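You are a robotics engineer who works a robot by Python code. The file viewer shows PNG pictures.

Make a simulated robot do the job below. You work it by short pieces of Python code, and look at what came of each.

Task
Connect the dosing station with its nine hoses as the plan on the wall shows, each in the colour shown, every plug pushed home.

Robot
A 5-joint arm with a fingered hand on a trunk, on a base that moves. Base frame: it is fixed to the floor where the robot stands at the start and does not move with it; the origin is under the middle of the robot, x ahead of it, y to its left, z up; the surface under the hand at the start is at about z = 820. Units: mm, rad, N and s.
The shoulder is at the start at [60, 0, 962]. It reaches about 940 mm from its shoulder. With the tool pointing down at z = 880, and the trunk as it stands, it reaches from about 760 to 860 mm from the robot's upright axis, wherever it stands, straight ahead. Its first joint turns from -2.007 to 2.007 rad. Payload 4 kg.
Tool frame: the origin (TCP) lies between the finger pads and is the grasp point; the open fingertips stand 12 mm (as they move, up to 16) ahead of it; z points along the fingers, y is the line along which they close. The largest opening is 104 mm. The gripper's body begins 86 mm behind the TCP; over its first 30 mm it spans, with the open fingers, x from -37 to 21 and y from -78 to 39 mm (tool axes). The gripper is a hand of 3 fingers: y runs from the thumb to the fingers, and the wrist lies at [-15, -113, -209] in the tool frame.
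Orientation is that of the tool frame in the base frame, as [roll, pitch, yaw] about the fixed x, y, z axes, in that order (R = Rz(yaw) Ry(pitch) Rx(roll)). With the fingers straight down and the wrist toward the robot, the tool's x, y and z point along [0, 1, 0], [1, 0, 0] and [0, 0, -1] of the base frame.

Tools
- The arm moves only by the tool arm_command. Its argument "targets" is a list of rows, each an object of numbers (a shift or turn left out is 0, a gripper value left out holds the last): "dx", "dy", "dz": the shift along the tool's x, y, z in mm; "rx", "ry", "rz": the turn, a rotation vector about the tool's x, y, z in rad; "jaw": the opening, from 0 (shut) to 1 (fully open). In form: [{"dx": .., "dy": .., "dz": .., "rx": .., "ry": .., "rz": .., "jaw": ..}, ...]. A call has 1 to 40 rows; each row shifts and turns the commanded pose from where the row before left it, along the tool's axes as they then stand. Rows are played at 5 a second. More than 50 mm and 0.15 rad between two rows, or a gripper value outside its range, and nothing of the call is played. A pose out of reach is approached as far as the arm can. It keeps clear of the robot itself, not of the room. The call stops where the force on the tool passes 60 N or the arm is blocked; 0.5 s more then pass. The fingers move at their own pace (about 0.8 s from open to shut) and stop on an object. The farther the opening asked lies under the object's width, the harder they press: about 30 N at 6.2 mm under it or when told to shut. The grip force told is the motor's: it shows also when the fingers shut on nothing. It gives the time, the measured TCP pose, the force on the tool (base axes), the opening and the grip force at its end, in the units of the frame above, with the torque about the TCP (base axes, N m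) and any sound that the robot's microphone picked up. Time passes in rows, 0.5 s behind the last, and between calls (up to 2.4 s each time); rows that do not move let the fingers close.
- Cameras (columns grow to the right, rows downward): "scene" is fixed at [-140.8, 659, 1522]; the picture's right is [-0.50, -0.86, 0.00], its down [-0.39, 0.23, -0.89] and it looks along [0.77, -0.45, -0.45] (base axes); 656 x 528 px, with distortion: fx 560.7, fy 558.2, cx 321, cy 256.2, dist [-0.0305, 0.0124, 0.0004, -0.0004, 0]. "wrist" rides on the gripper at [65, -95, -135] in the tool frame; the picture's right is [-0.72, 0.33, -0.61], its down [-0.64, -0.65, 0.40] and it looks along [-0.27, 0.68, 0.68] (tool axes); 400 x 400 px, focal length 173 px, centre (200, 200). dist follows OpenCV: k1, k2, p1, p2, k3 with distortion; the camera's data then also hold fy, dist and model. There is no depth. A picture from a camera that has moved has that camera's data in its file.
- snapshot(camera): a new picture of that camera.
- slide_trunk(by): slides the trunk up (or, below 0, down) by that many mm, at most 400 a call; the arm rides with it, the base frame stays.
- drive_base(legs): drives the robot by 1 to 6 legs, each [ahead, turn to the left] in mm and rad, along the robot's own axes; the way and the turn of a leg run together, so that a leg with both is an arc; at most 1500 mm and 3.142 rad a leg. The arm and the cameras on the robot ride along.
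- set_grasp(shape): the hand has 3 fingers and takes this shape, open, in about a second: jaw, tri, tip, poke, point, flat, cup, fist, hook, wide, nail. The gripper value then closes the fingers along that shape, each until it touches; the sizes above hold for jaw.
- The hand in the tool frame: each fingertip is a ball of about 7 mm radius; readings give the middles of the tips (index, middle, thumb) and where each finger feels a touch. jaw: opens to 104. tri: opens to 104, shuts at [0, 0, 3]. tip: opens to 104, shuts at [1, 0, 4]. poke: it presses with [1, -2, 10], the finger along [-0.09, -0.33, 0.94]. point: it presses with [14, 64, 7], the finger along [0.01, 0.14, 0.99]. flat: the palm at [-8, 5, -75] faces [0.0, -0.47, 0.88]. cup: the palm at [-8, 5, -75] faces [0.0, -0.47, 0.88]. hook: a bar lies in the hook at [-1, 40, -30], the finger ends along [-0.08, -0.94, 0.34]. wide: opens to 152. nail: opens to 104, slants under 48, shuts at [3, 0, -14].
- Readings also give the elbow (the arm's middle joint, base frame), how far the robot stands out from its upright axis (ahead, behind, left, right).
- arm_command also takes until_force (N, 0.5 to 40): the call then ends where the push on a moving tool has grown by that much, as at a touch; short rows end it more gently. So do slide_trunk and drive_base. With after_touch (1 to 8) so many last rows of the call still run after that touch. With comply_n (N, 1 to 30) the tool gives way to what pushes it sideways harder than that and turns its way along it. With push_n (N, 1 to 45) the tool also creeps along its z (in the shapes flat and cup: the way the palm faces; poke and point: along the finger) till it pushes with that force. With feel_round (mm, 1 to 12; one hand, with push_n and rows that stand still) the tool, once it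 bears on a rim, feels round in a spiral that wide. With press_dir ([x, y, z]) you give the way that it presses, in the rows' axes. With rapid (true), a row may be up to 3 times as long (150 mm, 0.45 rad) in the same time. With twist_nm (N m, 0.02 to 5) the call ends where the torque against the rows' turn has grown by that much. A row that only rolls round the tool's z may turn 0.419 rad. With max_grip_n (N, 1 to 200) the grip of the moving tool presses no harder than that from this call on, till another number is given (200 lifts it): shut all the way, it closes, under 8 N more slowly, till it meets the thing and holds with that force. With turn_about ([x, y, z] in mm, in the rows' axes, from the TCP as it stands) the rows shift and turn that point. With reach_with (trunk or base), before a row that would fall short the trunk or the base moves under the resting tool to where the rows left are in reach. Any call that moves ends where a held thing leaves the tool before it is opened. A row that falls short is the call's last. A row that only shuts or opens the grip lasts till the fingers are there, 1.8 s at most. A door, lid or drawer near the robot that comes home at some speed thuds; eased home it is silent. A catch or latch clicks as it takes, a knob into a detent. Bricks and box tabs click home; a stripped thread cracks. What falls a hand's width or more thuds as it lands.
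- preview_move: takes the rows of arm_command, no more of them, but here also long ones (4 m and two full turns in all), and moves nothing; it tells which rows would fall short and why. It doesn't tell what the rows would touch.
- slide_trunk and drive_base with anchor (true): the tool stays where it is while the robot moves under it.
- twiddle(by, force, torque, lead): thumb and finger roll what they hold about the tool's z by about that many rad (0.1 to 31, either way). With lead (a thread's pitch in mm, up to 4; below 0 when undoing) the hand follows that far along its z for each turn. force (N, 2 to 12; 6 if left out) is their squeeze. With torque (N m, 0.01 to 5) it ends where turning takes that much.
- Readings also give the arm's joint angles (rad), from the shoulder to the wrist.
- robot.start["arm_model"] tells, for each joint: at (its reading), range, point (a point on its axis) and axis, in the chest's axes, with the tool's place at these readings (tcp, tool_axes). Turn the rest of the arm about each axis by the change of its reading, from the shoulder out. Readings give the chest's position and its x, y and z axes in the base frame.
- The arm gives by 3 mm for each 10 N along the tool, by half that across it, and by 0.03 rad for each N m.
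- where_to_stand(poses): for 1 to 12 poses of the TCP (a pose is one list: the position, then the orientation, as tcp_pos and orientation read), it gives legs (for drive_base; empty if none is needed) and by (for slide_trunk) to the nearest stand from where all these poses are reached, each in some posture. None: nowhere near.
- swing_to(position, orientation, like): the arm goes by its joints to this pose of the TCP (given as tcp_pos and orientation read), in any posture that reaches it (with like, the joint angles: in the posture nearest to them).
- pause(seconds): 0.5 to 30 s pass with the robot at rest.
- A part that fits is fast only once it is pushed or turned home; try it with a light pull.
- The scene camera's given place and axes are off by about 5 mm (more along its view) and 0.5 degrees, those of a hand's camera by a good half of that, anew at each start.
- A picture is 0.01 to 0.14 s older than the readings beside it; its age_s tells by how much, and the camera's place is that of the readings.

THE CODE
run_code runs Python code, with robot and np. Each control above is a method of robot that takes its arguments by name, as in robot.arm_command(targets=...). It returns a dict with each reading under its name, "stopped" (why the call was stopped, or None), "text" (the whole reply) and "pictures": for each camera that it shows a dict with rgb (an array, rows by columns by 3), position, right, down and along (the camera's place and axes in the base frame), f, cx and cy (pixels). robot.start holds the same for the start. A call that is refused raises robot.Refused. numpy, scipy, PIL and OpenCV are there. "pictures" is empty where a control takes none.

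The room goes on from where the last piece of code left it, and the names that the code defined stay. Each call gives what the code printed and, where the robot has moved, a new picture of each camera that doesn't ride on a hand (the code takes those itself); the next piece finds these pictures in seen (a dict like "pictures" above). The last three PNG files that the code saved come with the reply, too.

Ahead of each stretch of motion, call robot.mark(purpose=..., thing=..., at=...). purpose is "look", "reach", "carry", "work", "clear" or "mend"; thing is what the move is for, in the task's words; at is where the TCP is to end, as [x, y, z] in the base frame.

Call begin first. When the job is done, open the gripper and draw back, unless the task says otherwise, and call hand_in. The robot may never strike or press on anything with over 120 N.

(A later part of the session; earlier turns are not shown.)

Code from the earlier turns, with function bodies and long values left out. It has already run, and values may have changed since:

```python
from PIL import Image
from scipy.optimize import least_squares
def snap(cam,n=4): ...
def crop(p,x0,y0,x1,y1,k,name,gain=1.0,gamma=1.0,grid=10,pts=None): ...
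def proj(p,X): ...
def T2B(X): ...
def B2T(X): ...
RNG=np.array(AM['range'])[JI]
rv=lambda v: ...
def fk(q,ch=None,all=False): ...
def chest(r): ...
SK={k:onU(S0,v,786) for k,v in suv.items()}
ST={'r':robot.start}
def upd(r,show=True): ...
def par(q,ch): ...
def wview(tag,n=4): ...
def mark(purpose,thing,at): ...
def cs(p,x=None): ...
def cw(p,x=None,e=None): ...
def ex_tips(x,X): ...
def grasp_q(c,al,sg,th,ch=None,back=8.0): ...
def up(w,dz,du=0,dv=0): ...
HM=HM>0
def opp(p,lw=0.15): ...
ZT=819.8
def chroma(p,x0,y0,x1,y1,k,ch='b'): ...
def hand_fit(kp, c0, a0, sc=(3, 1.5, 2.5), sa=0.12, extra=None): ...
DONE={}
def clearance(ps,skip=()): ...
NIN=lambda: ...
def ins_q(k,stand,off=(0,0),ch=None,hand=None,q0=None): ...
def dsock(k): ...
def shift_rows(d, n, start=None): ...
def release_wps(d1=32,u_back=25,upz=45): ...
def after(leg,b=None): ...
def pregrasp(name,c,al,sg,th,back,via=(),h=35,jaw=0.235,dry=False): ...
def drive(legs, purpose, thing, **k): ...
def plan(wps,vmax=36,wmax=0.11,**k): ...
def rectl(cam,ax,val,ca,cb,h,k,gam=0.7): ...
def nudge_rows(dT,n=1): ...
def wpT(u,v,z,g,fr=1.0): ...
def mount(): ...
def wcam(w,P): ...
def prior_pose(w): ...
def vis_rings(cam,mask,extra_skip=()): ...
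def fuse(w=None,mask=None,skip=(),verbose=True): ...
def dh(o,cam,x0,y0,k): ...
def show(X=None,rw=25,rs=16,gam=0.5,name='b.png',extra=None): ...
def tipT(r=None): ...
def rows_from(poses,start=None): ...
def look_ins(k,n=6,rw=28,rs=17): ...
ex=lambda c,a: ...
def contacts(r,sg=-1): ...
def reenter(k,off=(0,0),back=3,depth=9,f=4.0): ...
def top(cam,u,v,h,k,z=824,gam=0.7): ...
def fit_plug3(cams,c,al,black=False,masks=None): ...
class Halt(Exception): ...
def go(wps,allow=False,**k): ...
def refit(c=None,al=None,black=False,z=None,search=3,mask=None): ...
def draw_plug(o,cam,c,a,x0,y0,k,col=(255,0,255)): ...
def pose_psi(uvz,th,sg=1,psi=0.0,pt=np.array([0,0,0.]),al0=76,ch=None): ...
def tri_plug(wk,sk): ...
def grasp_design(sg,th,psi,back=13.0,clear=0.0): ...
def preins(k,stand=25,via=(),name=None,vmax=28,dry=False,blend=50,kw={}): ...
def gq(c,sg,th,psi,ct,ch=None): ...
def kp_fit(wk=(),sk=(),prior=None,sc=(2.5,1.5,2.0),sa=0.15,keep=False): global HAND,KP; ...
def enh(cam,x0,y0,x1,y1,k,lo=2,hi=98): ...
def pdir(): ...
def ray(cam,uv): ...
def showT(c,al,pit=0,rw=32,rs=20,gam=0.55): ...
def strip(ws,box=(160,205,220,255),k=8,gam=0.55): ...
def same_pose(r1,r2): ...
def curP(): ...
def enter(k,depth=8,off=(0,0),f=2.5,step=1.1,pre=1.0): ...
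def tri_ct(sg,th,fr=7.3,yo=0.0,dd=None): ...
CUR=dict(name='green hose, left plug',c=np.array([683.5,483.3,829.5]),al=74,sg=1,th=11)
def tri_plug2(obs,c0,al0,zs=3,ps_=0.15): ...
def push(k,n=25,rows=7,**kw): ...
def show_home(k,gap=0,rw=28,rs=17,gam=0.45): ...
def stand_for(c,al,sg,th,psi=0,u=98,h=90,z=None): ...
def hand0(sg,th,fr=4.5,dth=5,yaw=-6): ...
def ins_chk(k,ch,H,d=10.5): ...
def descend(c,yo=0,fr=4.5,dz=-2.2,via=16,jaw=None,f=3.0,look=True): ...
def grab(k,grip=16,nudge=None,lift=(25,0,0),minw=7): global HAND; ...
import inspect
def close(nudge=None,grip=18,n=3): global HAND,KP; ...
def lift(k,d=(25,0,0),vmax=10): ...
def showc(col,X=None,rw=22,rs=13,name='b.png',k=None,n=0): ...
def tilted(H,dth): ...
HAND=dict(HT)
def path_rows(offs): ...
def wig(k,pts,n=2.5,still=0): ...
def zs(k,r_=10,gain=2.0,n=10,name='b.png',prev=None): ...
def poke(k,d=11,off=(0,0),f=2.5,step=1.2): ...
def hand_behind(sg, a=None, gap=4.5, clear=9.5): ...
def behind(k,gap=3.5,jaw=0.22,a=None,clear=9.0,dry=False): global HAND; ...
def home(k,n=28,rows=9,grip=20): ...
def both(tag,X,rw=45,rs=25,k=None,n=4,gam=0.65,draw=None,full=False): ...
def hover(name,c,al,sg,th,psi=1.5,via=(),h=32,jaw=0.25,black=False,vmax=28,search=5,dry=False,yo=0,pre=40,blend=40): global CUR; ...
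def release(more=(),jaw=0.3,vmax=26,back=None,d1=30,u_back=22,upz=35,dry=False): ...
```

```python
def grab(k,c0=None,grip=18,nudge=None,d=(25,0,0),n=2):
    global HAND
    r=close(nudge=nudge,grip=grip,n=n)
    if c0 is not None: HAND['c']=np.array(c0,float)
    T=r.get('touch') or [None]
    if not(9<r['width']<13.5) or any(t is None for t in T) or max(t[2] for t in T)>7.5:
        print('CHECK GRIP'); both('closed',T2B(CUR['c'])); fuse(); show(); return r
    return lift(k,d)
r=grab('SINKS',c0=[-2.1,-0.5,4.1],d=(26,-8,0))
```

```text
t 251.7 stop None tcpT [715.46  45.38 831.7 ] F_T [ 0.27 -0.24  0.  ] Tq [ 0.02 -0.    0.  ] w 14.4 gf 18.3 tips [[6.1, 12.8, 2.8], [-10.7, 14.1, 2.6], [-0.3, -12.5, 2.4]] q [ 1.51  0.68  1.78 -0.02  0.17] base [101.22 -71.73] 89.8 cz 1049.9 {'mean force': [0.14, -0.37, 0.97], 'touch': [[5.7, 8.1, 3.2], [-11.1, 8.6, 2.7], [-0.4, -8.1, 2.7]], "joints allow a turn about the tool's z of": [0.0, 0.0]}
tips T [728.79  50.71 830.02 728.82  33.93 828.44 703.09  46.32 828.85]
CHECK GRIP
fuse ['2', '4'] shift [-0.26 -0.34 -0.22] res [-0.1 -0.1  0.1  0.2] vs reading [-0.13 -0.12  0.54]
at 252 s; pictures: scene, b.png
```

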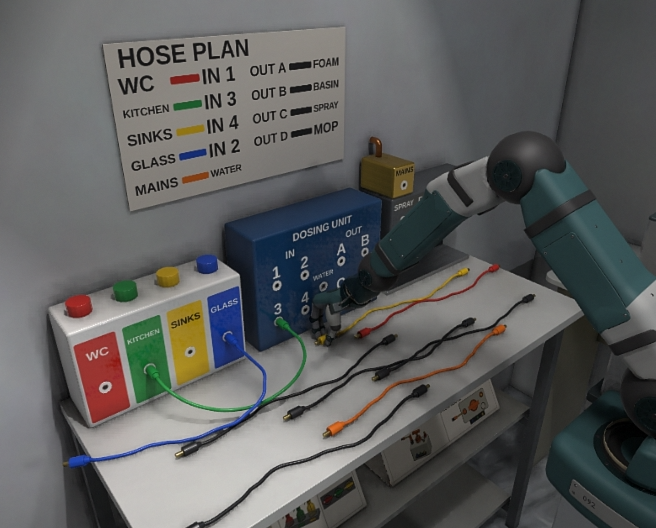

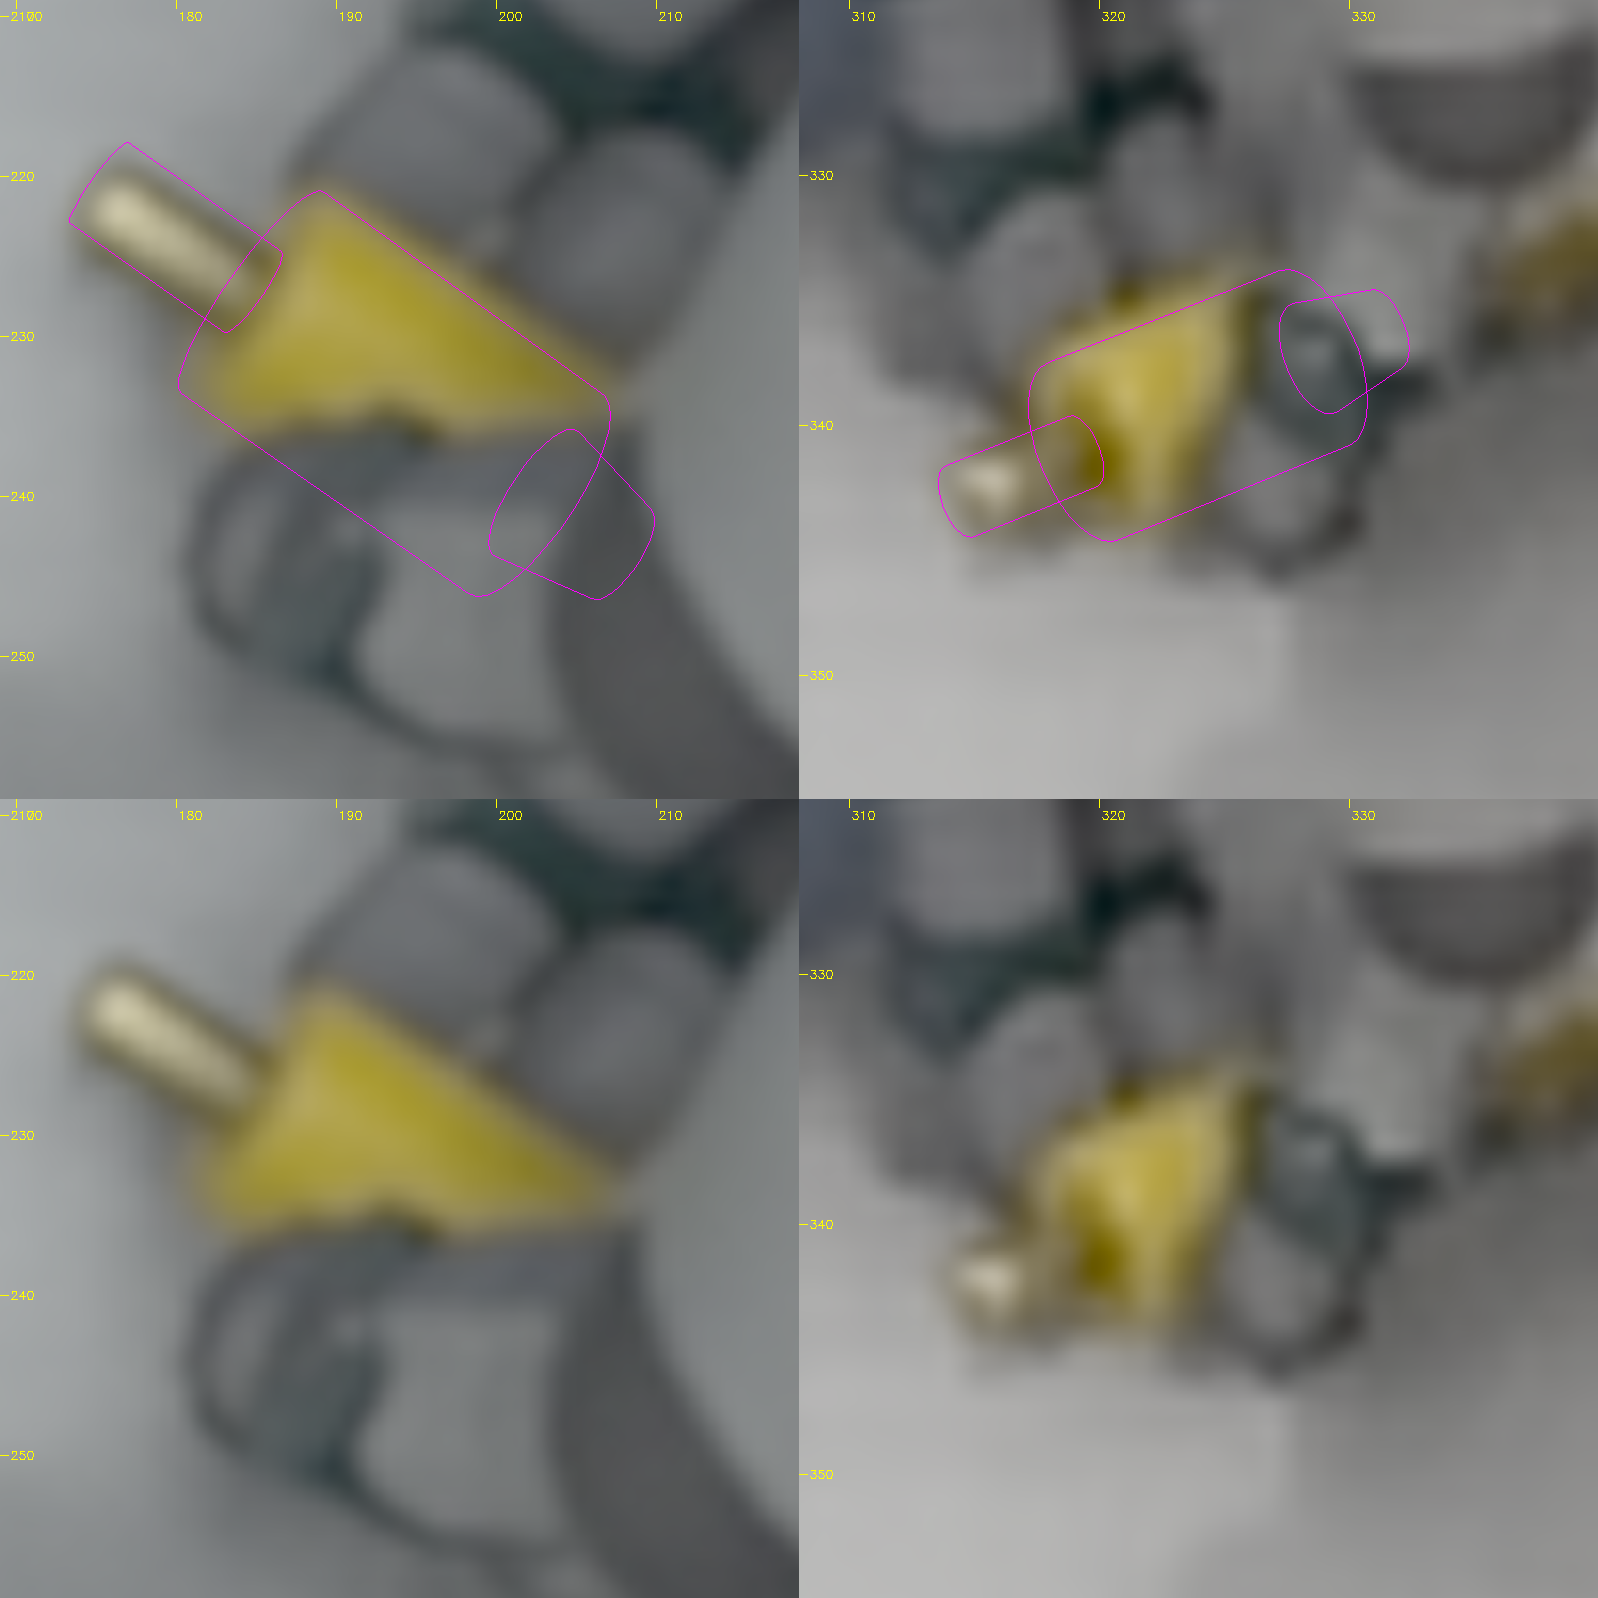

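```python
def preins(k,stand=18,via=(),name=None,vmax=26,dry=False,blend=40,ease=4,kw={},look=True):
    ch=chest(ST['r']); q=ins_q(k,stand); g=par(q,ch); print(q,B2T(g[:3]))
    wp=[v(g) if callable(v) else v for v in via]+[g]
    qs,ps=plan(wp,vmax=vmax,blend=blend,ease=ease); print(len(qs),'clear',clearance(ps),'in',clearance([fk(ins_q(k,-10),ch)]))
    if dry: print(np.array([B2T(p) for p,R in ps]).round(0).tolist()); return qs,ps
    mark('carry',name or CUR['name']+' to '+k,g[:3]); r=go(wp,vmax=vmax,blend=blend,ease=ease,kw=kw); print(tipT(),SK[k])
    if look: look_ins(k)
    return r
HAND=dict(c=np.array([-2.3,-0.3,3.9]),a=hand0(1,6,dth=2,yaw=-3)['a'])
via=[lambda g:wpT(702,48,885,g,0.03),lambda g:wpT(690,125,940,g,0.35),lambda g:wpT(700,318,940,g,0.95)]
preins('SINKS',18,via=via,dry=True);
```

```text
[1.12 1.   0.88 1.17 2.16] [726.91 319.45 898.63]
25 clear {'can': (27.0, 11), 'dos': (5.1, 4), 'cap2': (25.2, 16), 'plug GLASS': (11.7, 4)} in {'can': (-1.0, 11), 'cap2': (19.4, 16), 'plug GLASS': (11.6, 4)}
[[715.0, 46.0, 837.0], [712.0, 47.0, 847.0], [708.0, 47.0, 864.0], [703.0, 55.0, 884.0], [699.0, 67.0, 897.0], [697.0, 79.0, 907.0], [695.0, 91.0, 916.0], [694.0, 104.0, 924.0], [692.0, 117.0, 931.0], [692.0, 131.0, 935.0], [691.0, 146.0, 939.0], [692.0, 161.0, 940.0], [693.0, 178.0, 940.0], [694.0, 194.0, 940.0], [694.0, 210.0, 940.0], [695.0, 226.0, 940.0], [696.0, 243.0, 940.0], [697.0, 259.0, 940.0], [698.0, 275.0, 940.0], [699.0, 291.0, 939.0], [702.0, 306.0, 936.0], [710.0, 318.0, 925.0], [719.0, 319.0, 911.0], [725.0, 319.0, 902.0], [727.0, 319.0, 899.0]]
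at 252 s; pictures: none, as the robot has not moved
```

```python
HAND=dict(c=np.array([-2.3,-0.3,3.9]),a=hand0(1,6,dth=4,yaw=-3)['a'])
r=preins('SINKS',18,via=via)
```

```text
[1.12 0.97 0.94 1.11 2.18] [726.76 319.37 898.62]
25 clear {'can': (29.4, 0), 'dos': (5.1, 4), 'cap2': (29.6, 16), 'plug GLASS': (11.6, 4)} in {'can': (1.4, 0), 'cap2': (21.1, 16), 'plug GLASS': (11.4, 4)}
25 rows max 22.0 0.095 every row is in reach
t 257.2 stop None tcpT [727.04 320.14 898.7 ] F_T [-0.11 -0.08 -0.3 ] Tq [-0.02 -0.04 -0.01] w 13.6 gf 17.9 tips [[5.2, 13.2, 3.7], [-10.7, 14.1, 2.6], [-0.3, -12.5, 2.4]] q [1.12 0.97 0.94 1.11 2.18] base [101.22 -71.73] 89.8 cz 1049.9 {'touch': [[5.0, 8.2, 2.6], [-10.5, 8.9, 2.4], [-0.6, -7.9, 3.5]], "joints allow a turn about the tool's z of": [0.0, 0.0]}
  err [0.27 0.77 0.08] [-0.3 -1.   1.9]
(array([751.48, 323.11, 895.76]), array([-0.22,  0.05])) [769.21 322.19 895.66]
fuse [] shift [0. 0. 0.] res [] vs reading [-0.47 -0.3  -0.34]
tip-socket [-18.19   0.62  -0.21] [-0.22  0.12]
at 258 s; pictures: scene, b.png
```

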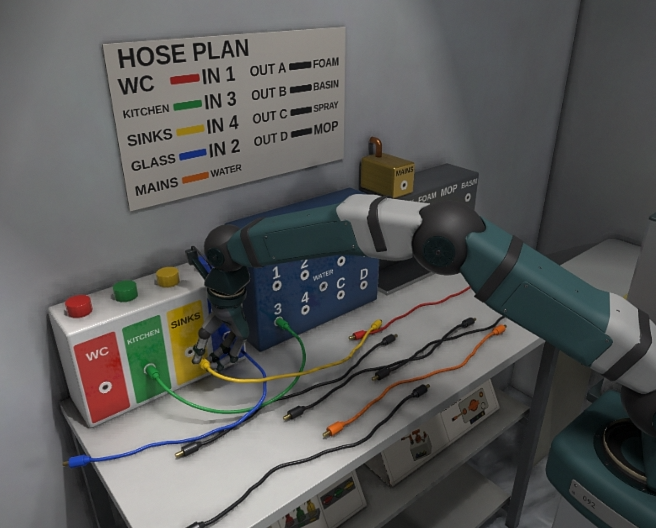

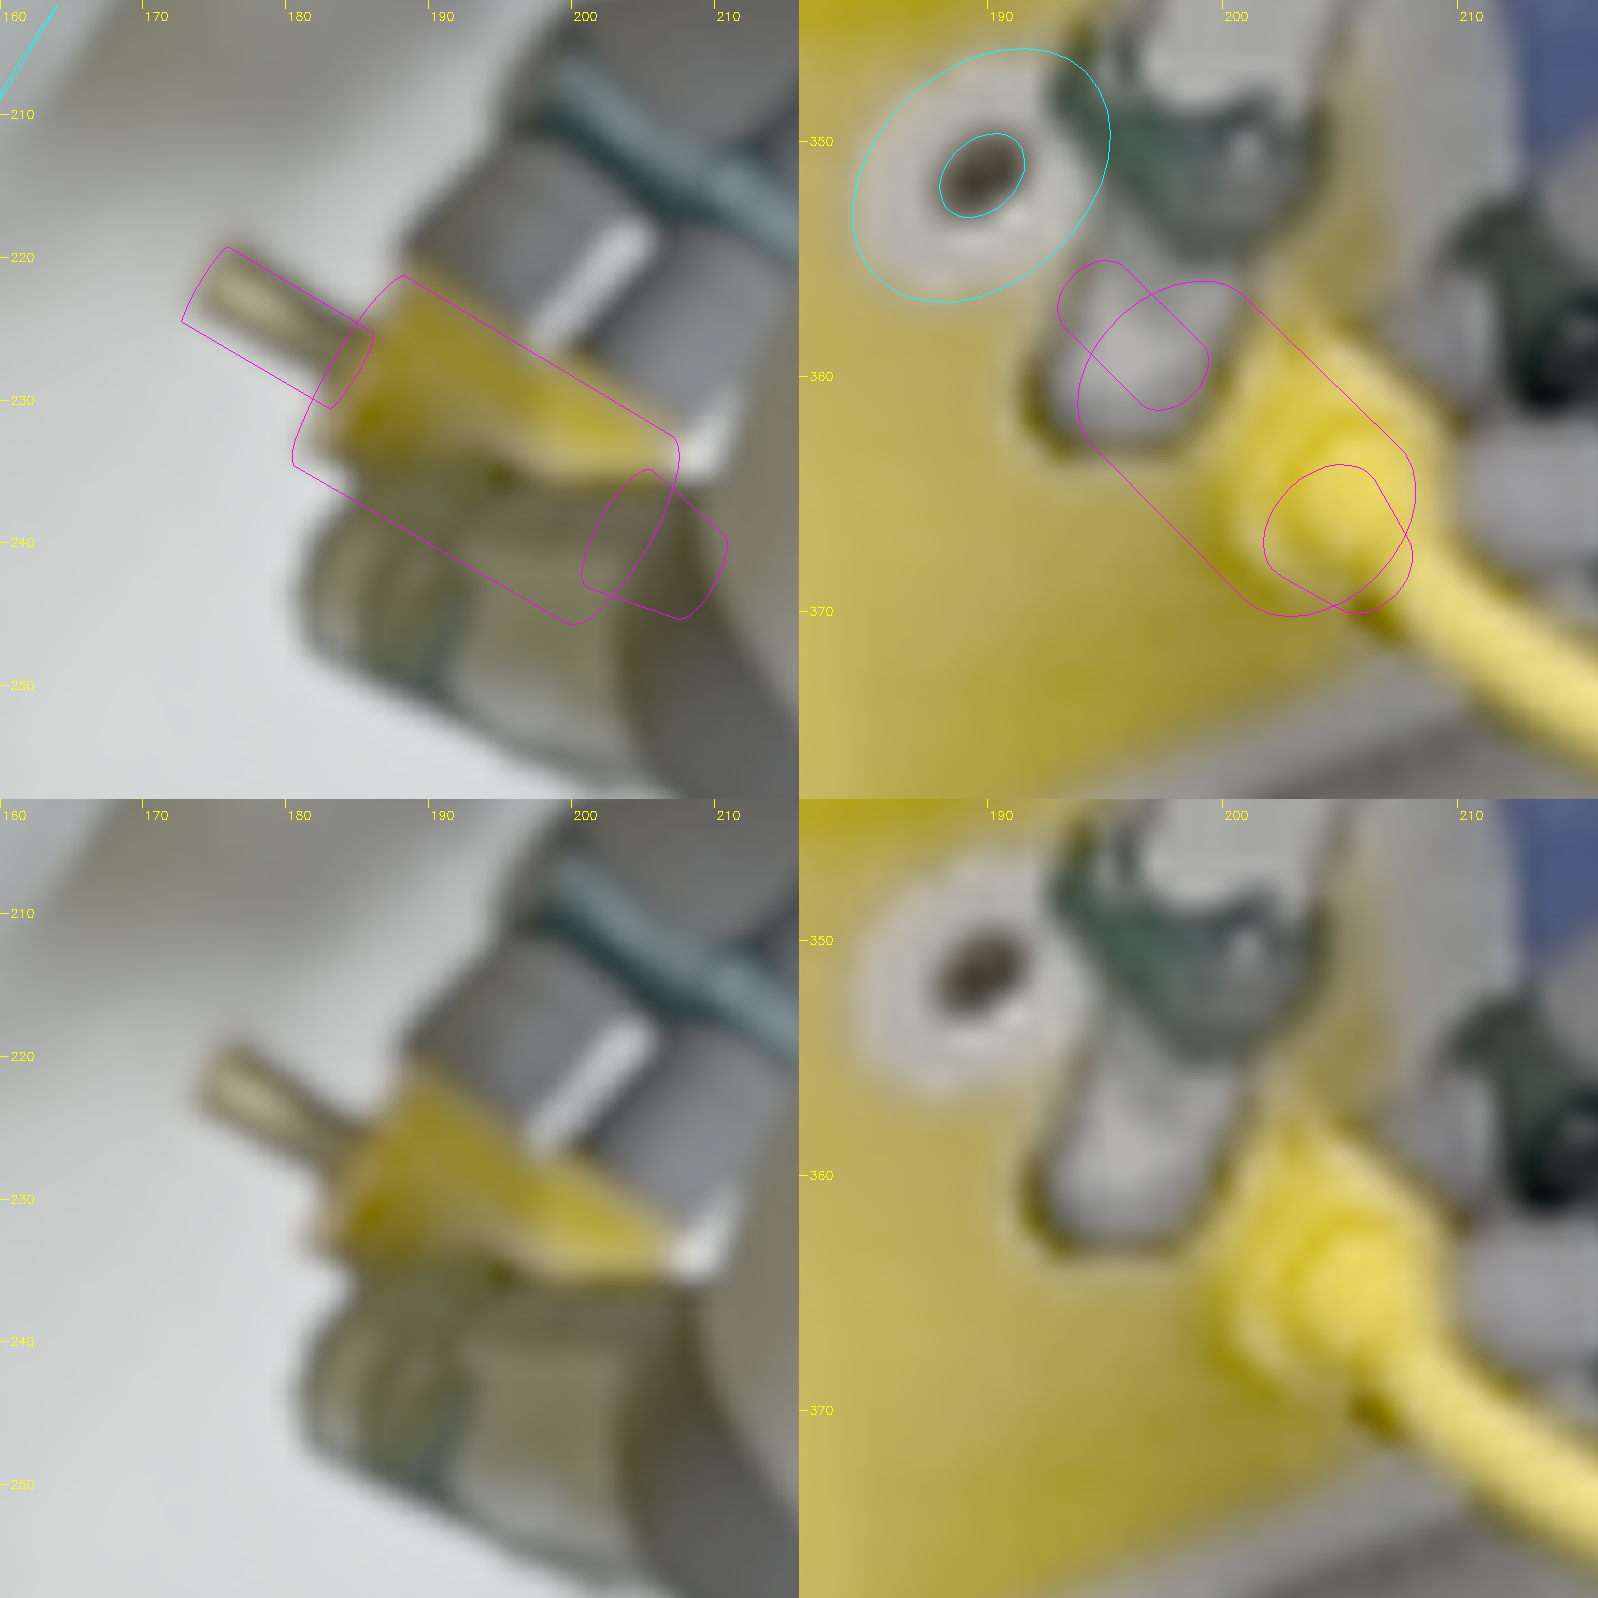

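```python
def lm_view(ks,r_=20):
    w=wcam(ST['W'],curP()); ims=[]
    for k in ks:
        X=T2B(SK[k])-NIN()*12; c=proj(w,X)[0].round(); kk=250/r_
        o=crop(w,c[0]-r_,c[1]-r_,c[0]+r_,c[1]+r_,kk,None,gamma=0.7,grid=10)[:499,:499]
        if k in DONE: draw_plug(o,w,X,NIN(),c[0]-r_,c[1]-r_,kk)
        dsock(k)(o,w,c[0]-r_,c[1]-r_,kk); ims.append(o)
    Image.fromarray(np.hstack(ims)).save('c.png')
crop(ST['W'],0,0,400,400,2.0,'a.png',gamma=0.7,grid=50); lm_view(['KITCHEN','SINKS','GLASS'])
```

```text
at 258 s; pictures: a.png, c.png
```

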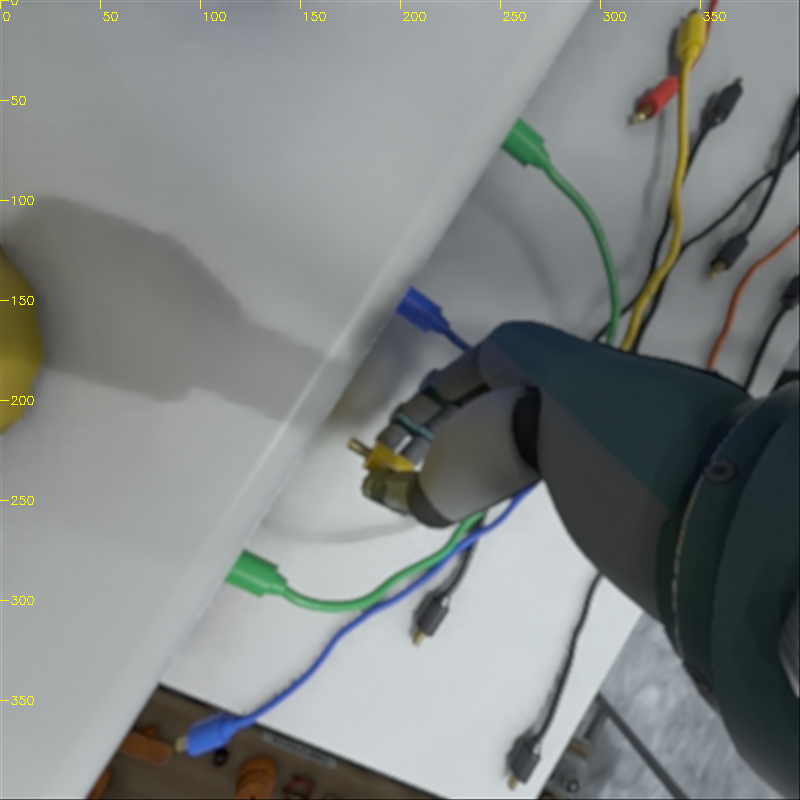

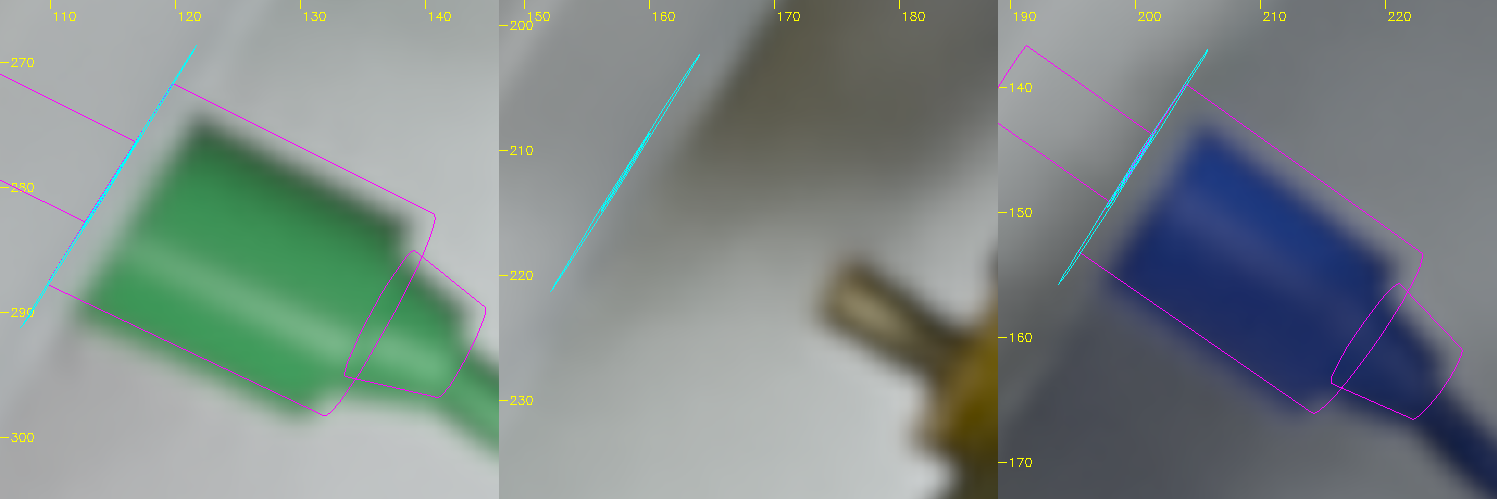

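```python
def joint_fit(wk=(),sk=(),lm=(),prior=None,sc=(2.0,1.0,1.2),sa=0.07,wl=(),sl=(),sp=0.9):
    # wk/sk: (s,uv,sigma) points of the axis; wl/sl: (s,uv,sigma) only across the axis; lm: (socket,s,uv,sigma) seated plugs in the wrist view
    global HAND
    w=ST['W']; s=cs(ST['S']); P0_=prior_pose(w); H=prior or HAND; c0,a0=H['c'],H['a']; ob=w.get('rings',[])
    e1=np.array([0,1.,0]); e1=e1-a0*(e1@a0); e1/=np.linalg.norm(e1); e2=np.cross(a0,e1)
    def un(x):
        a=a0+x[9]*e1+x[10]*e2; return (P0_[0]+x[:3],rv(x[3:6]*1e-3)@P0_[1]),c0+x[6]*a0+x[7]*e1+x[8]*e2,a/np.linalg.norm(a)
    def f(x):
        P,c,a=un(x); cam=wcam(w,P); out=[x[:3]/sp,x[3:6]/1.8,x[6:9]/np.array(sc),x[9:]/sa]; X=lambda s_:P[0]+P[1]@(c+s_*a)
        out+=[(proj(cam,T2B(SK[k]))[0]-uv)/0.25 for k,uv in ob]
        out+=[(proj(cam,T2B(SK[k])+NIN()*(s_-12))[0]-uv)/sg for k,s_,uv,sg in lm]
        for cm,L,L2 in ((cam,wk,wl),(s,sk,sl)):
            out+=[(proj(cm,X(s_))[0]-uv)/sg for s_,uv,sg in L]
            for s_,uv,sg in L2:
                A,B=proj(cm,[X(s_),X(s_+5)]); d=(B-A)/np.linalg.norm(B-A); out.append([(d[0]*(A-uv)[1]-d[1]*(A-uv)[0])/sg])
        return np.concatenate(out)
    s_=least_squares(f,np.zeros(11)); P,c,a=un(s_.x); w['P']=P; HAND=dict(c=c,a=a); C=np.linalg.inv(s_.jac.T@s_.jac)
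    def tip(x):
        P,c,a=un(x); return B2T(P[0]+P[1]@(c+24*a))
    J=np.stack([(tip(s_.x+np.eye(11)[j]*1e-3)-tip(s_.x))/1e-3 for j in range(11)],1)
    print('shift',B2T(s_.x[:3]),'c',c,'theta',np.degrees(np.arcsin(a[2])).round(1),'yaw',np.degrees(np.arcsin(a[1])).round(1),'res',s_.fun[11+2*len(ob):].round(1),'tip sd',np.sqrt(np.diag(J@C@J.T)).round(2))
    if 'k' in CUR: print('tip-socket',tipT()[0]-SK[CUR['k']],tipT()[1])
CUR['k']='SINKS'; H0=dict(HAND)
joint_fit(wk=[(21.3,(176.6,222.2),0.5),(12,(185.2,227.0),0.5)],wl=[(-10,(202.3,238.5),0.8)],sk=[(-12,(205.2,365.0),0.4),(-19.5,(207.3,367.2),0.6)],
  lm=[('KITCHEN',-12,(134.4,290.8),0.6),('GLASS',-12,(217.0,160.3),0.6)],prior=H0)
p,R=curP(); show(p+R@(HAND['c']+8*HAND['a']),rw=28,rs=17,gam=0.6,extra=dsock('SINKS'))
```

```text
shift [-0.84 -1.35  0.1 ] c [-1.59 -0.38  2.83] theta 11.1 yaw -0.9 res [ 0.9 -0.2  0.1 -0.   1.   0.3 -1.2 -0.   0.6 -0.1  0.6 -0.2 -0.1] tip sd [0.56 0.67 2.01]
tip-socket [-18.55  -1.83  -0.18] [-1.06 -2.07]
at 258 s; pictures: b.png
```

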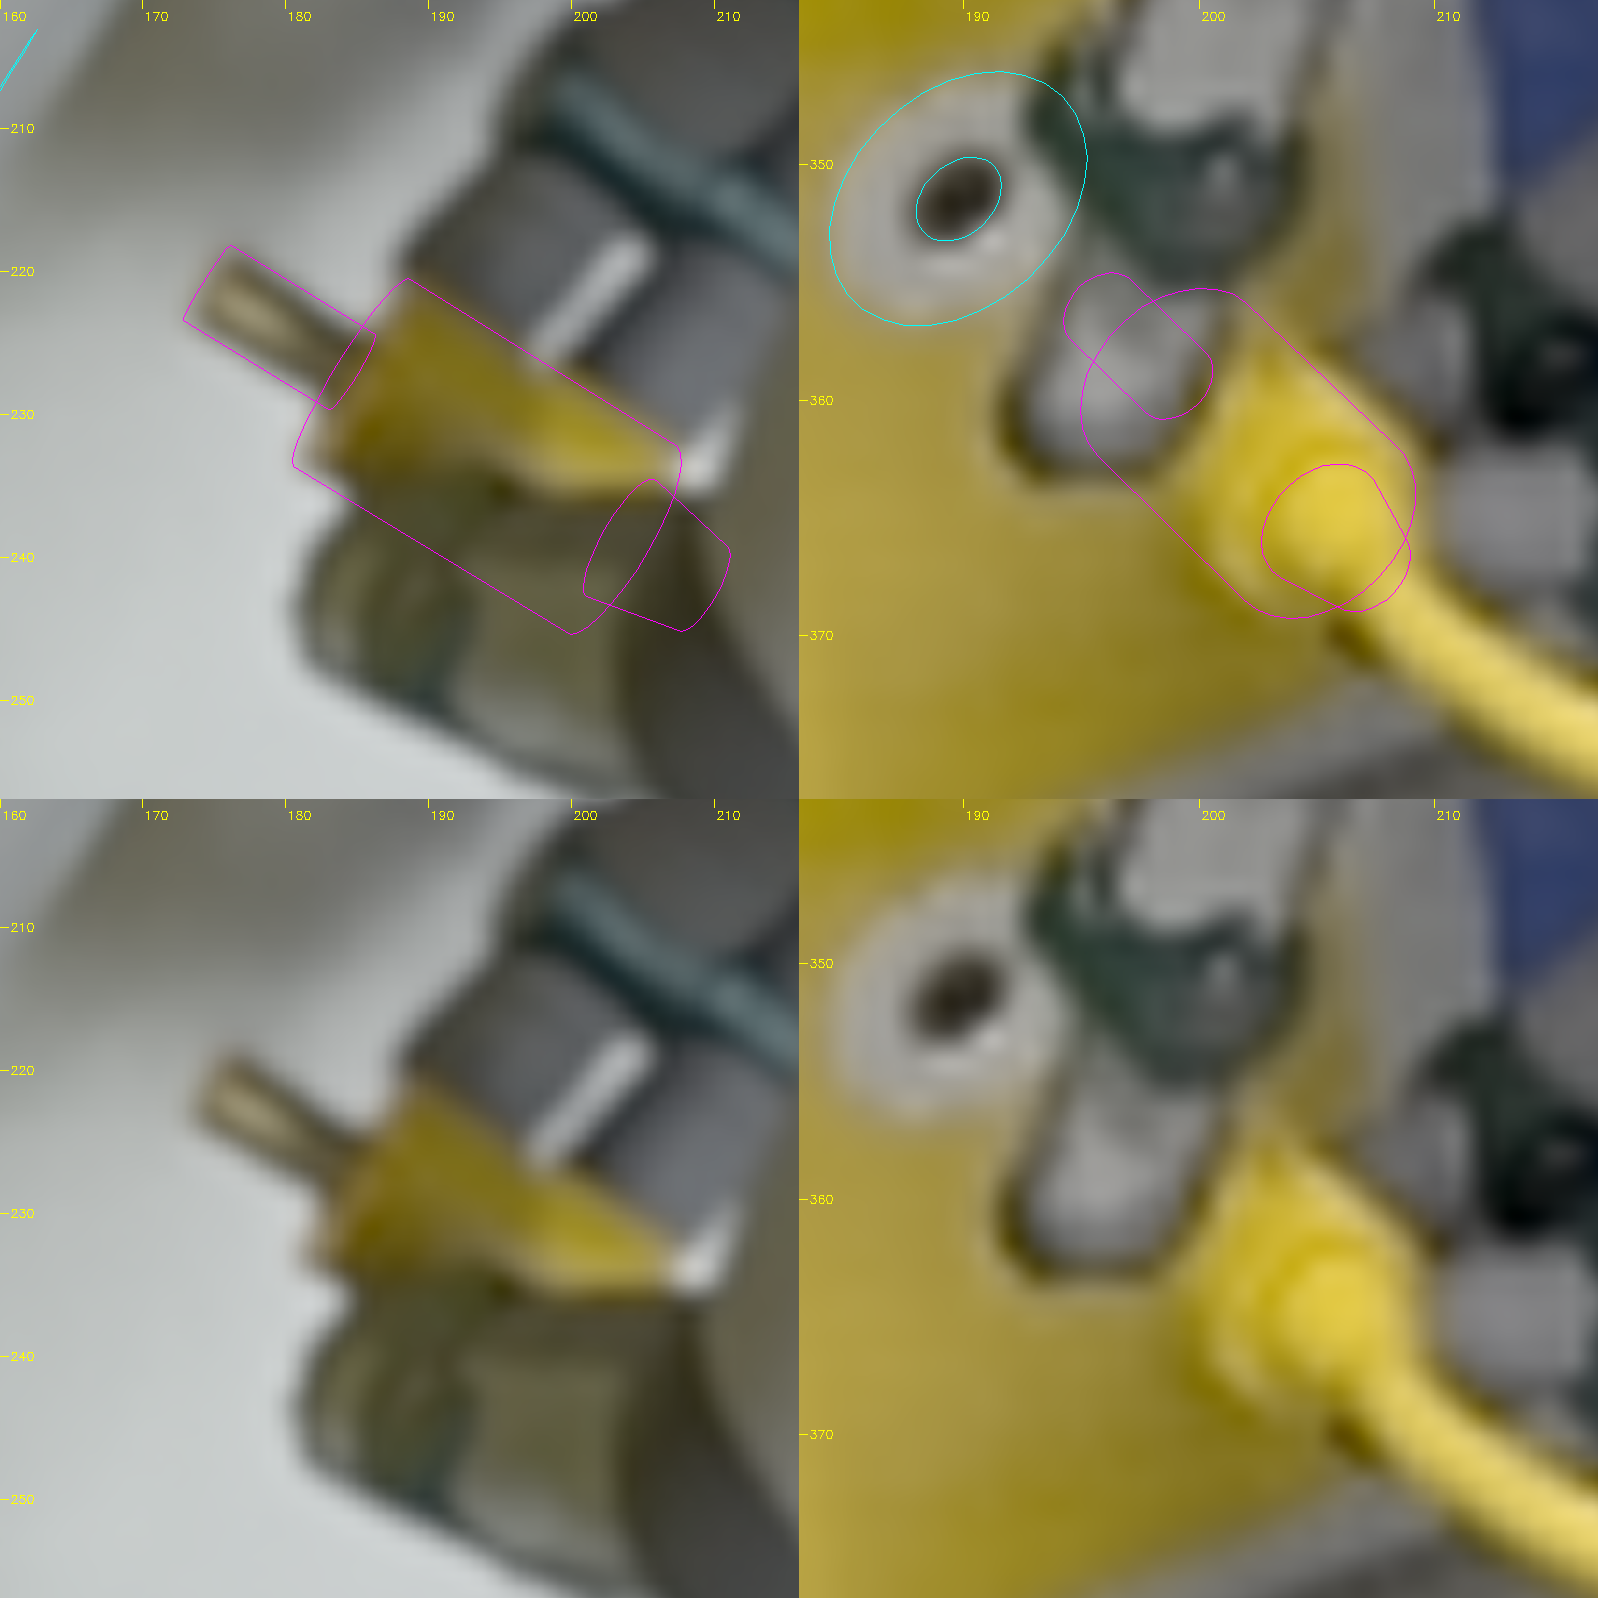

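```python
src=inspect.getsource(joint_fit).replace('x[9:]/sa','x[9:]/np.array(sa)').replace('sa=0.07','sa=(0.028,0.07)'); exec(src); JF_SRC=src
H0=dict(c=np.array([-2.1,-0.3,3.7]),a=hand0(1,6,dth=2.5,yaw=-3.3)['a'])
joint_fit(wk=[(21.3,(176.6,222.2),0.5),(12,(185.2,227.0),0.5)],wl=[(-10,(202.3,238.5),0.8)],sk=[(-12,(205.2,365.0),0.4),(-19.5,(207.3,367.2),0.6)],
  lm=[('KITCHEN',-12,(134.4,290.8),0.6),('GLASS',-12,(217.0,160.3),0.6)],prior=H0)
HT=dict(HAND); HAND=tilted(HT,1.5); print(clearance([fk(ins_q('SINKS',-10),chest(ST['r']))]))
r=enter('SINKS',depth=10,step=1.3,pre=2,f=3.5); HAND=dict(HT)
both('in',T2B(SK['SINKS']),n=6); fuse(); print(tipT()[0]-SK['SINKS']); p,R=curP(); show(p+R@(HAND['c']+8*HAND['a']),rw=28,rs=17,gam=0.6,extra=dsock('SINKS'))
```

```text
shift [-0.82 -1.35  0.15] c [-1.36 -0.52  2.52] theta 9.1 yaw -2.6 res [ 0.9 -0.2  0.1  0.   0.9  0.4 -1.3 -0.1  0.8 -0.   0.5 -0.2  0.1] tip sd [0.51 0.66 1.51]
tip-socket [-18.33  -1.96   1.39] [-1.05  0.49]
{'can': (2.0, 0), 'cap2': (19.8, 16), 'plug GLASS': (12.7, 4)}
15 rows, slow from 7
t 261.5 stop stopped in row 14: the force on the tool changed by as much as was asked; the commanded pose now lies on the row's line, as far along as the tool got tcpT [748.54 320.46 896.7 ] F_T [-1.28 -0.41 -0.3 ] Tq [-0.02 -0.04  0.03] w 13.7 gf 18.6 tips [[5.3, 12.2, 3.1], [-11.1, 13.1, 3.2], [-0.3, -13.3, 2.4]] q [1.13 1.06 0.78 1.18 2.17] base [101.22 -71.73] 89.8 cz 1049.9 {'touch': [[6.0, 7.7, 3.1], [-10.8, 9.1, 0.6], [-0.7, -7.7, 2.0]], "joints allow a turn about the tool's z of": [0.0, 0.0], 'stopped in row 14': "the force on the tool changed by as much as was asked; the commanded pose now lies on the row's line, as far along as the tool got"}
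tip-socket [ 4.48 -0.1  -0.24] [-0.3  -0.22]
fuse [] shift [0. 0. 0.] res [] vs reading [-0.46 -0.07  0.34]
[ 4.01 -0.15  0.08]
at 262 s; pictures: scene, b.png
```

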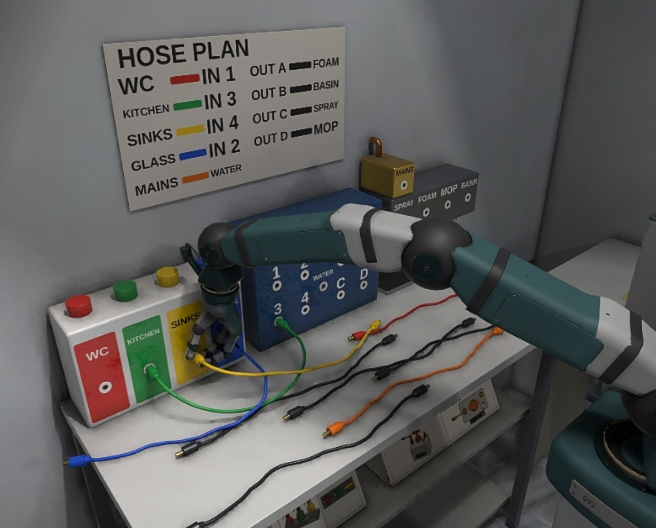

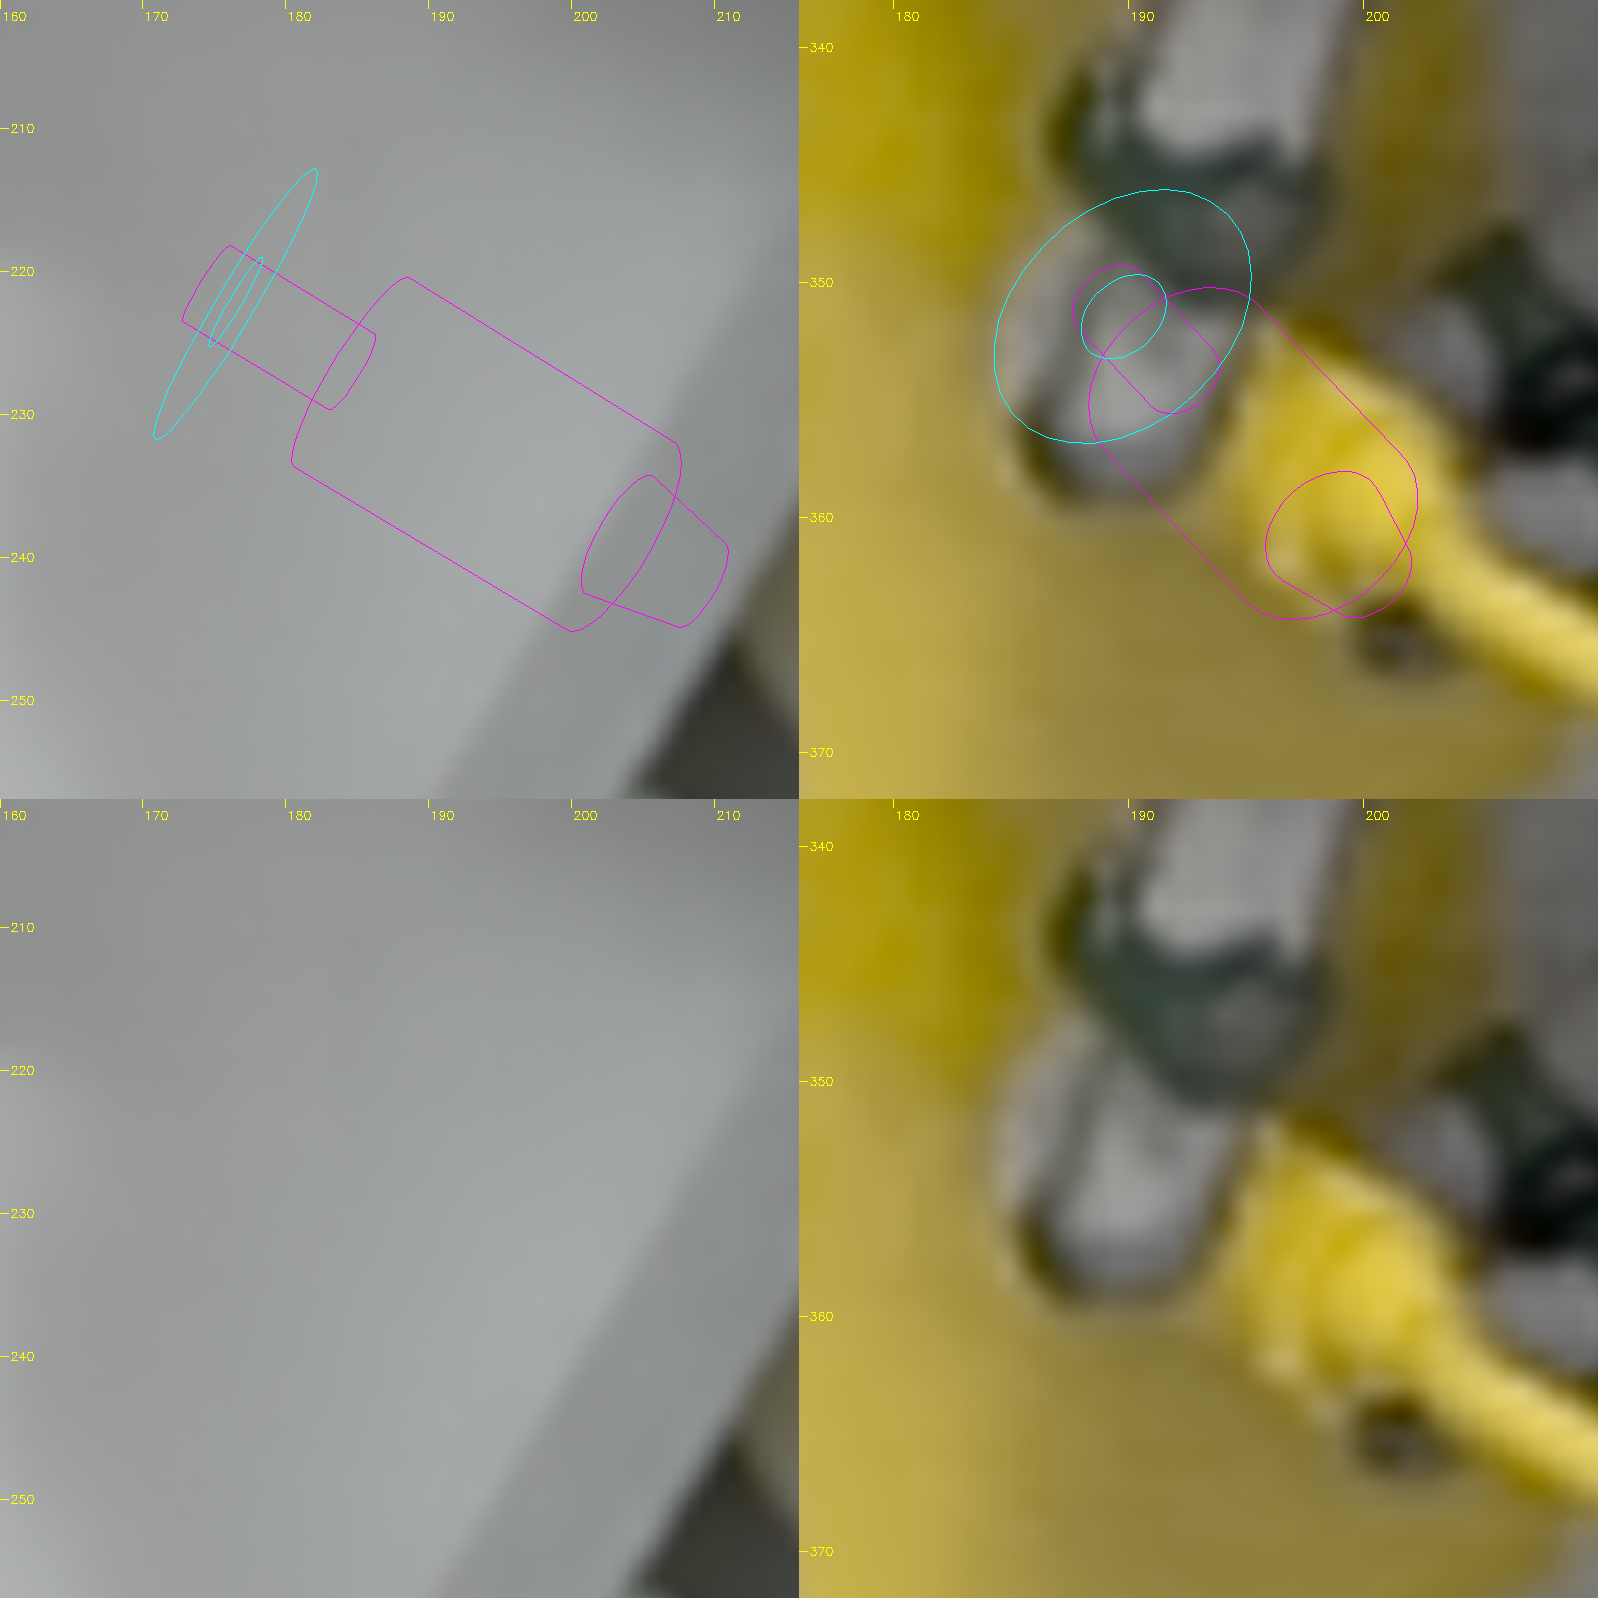

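```python
t=poke('SINKS',d=9,off=(0.9,-1.0),f=8,step=1.5)
both('in',T2B(SK['SINKS']),n=6); fuse(); print(tipT()[0]-SK['SINKS']); show_home('SINKS',gap=4,gam=0.7)
```

```text
t 263.1 stop stopped in row 5: the force on the tool changed by as much as was asked; the commanded pose now lies on the row's line, as far along as the tool got tcpT [749.22 320.96 895.9 ] F_T [-5.44 -1.79  2.  ] Tq [ 0.03 -0.   -0.01] w 13.8 gf 18.4 tips [[5.3, 12.2, 3.1], [-11.1, 13.1, 3.2], [-0.3, -13.3, 2.4]] q [1.13 1.06 0.77 1.18 2.17] base [101.22 -71.73] 89.8 cz 1049.9 {'touch': [[5.0, 8.2, 3.0], [-10.9, 9.8, 1.0], [-1.2, -7.8, 2.2]], "joints allow a turn about the tool's z of": [0.0, 0.0], 'stopped in row 5': "the force on the tool changed by as much as was asked; the commanded pose now lies on the row's line, as far along as the tool got"}
tip-socket [ 5.16  0.4  -1.04]
fuse [] shift [0. 0. 0.] res [] vs reading [-0.55 -0.37 -0.14]
[ 4.61  0.05 -1.18]
at 263 s; pictures: scene, b.png
```

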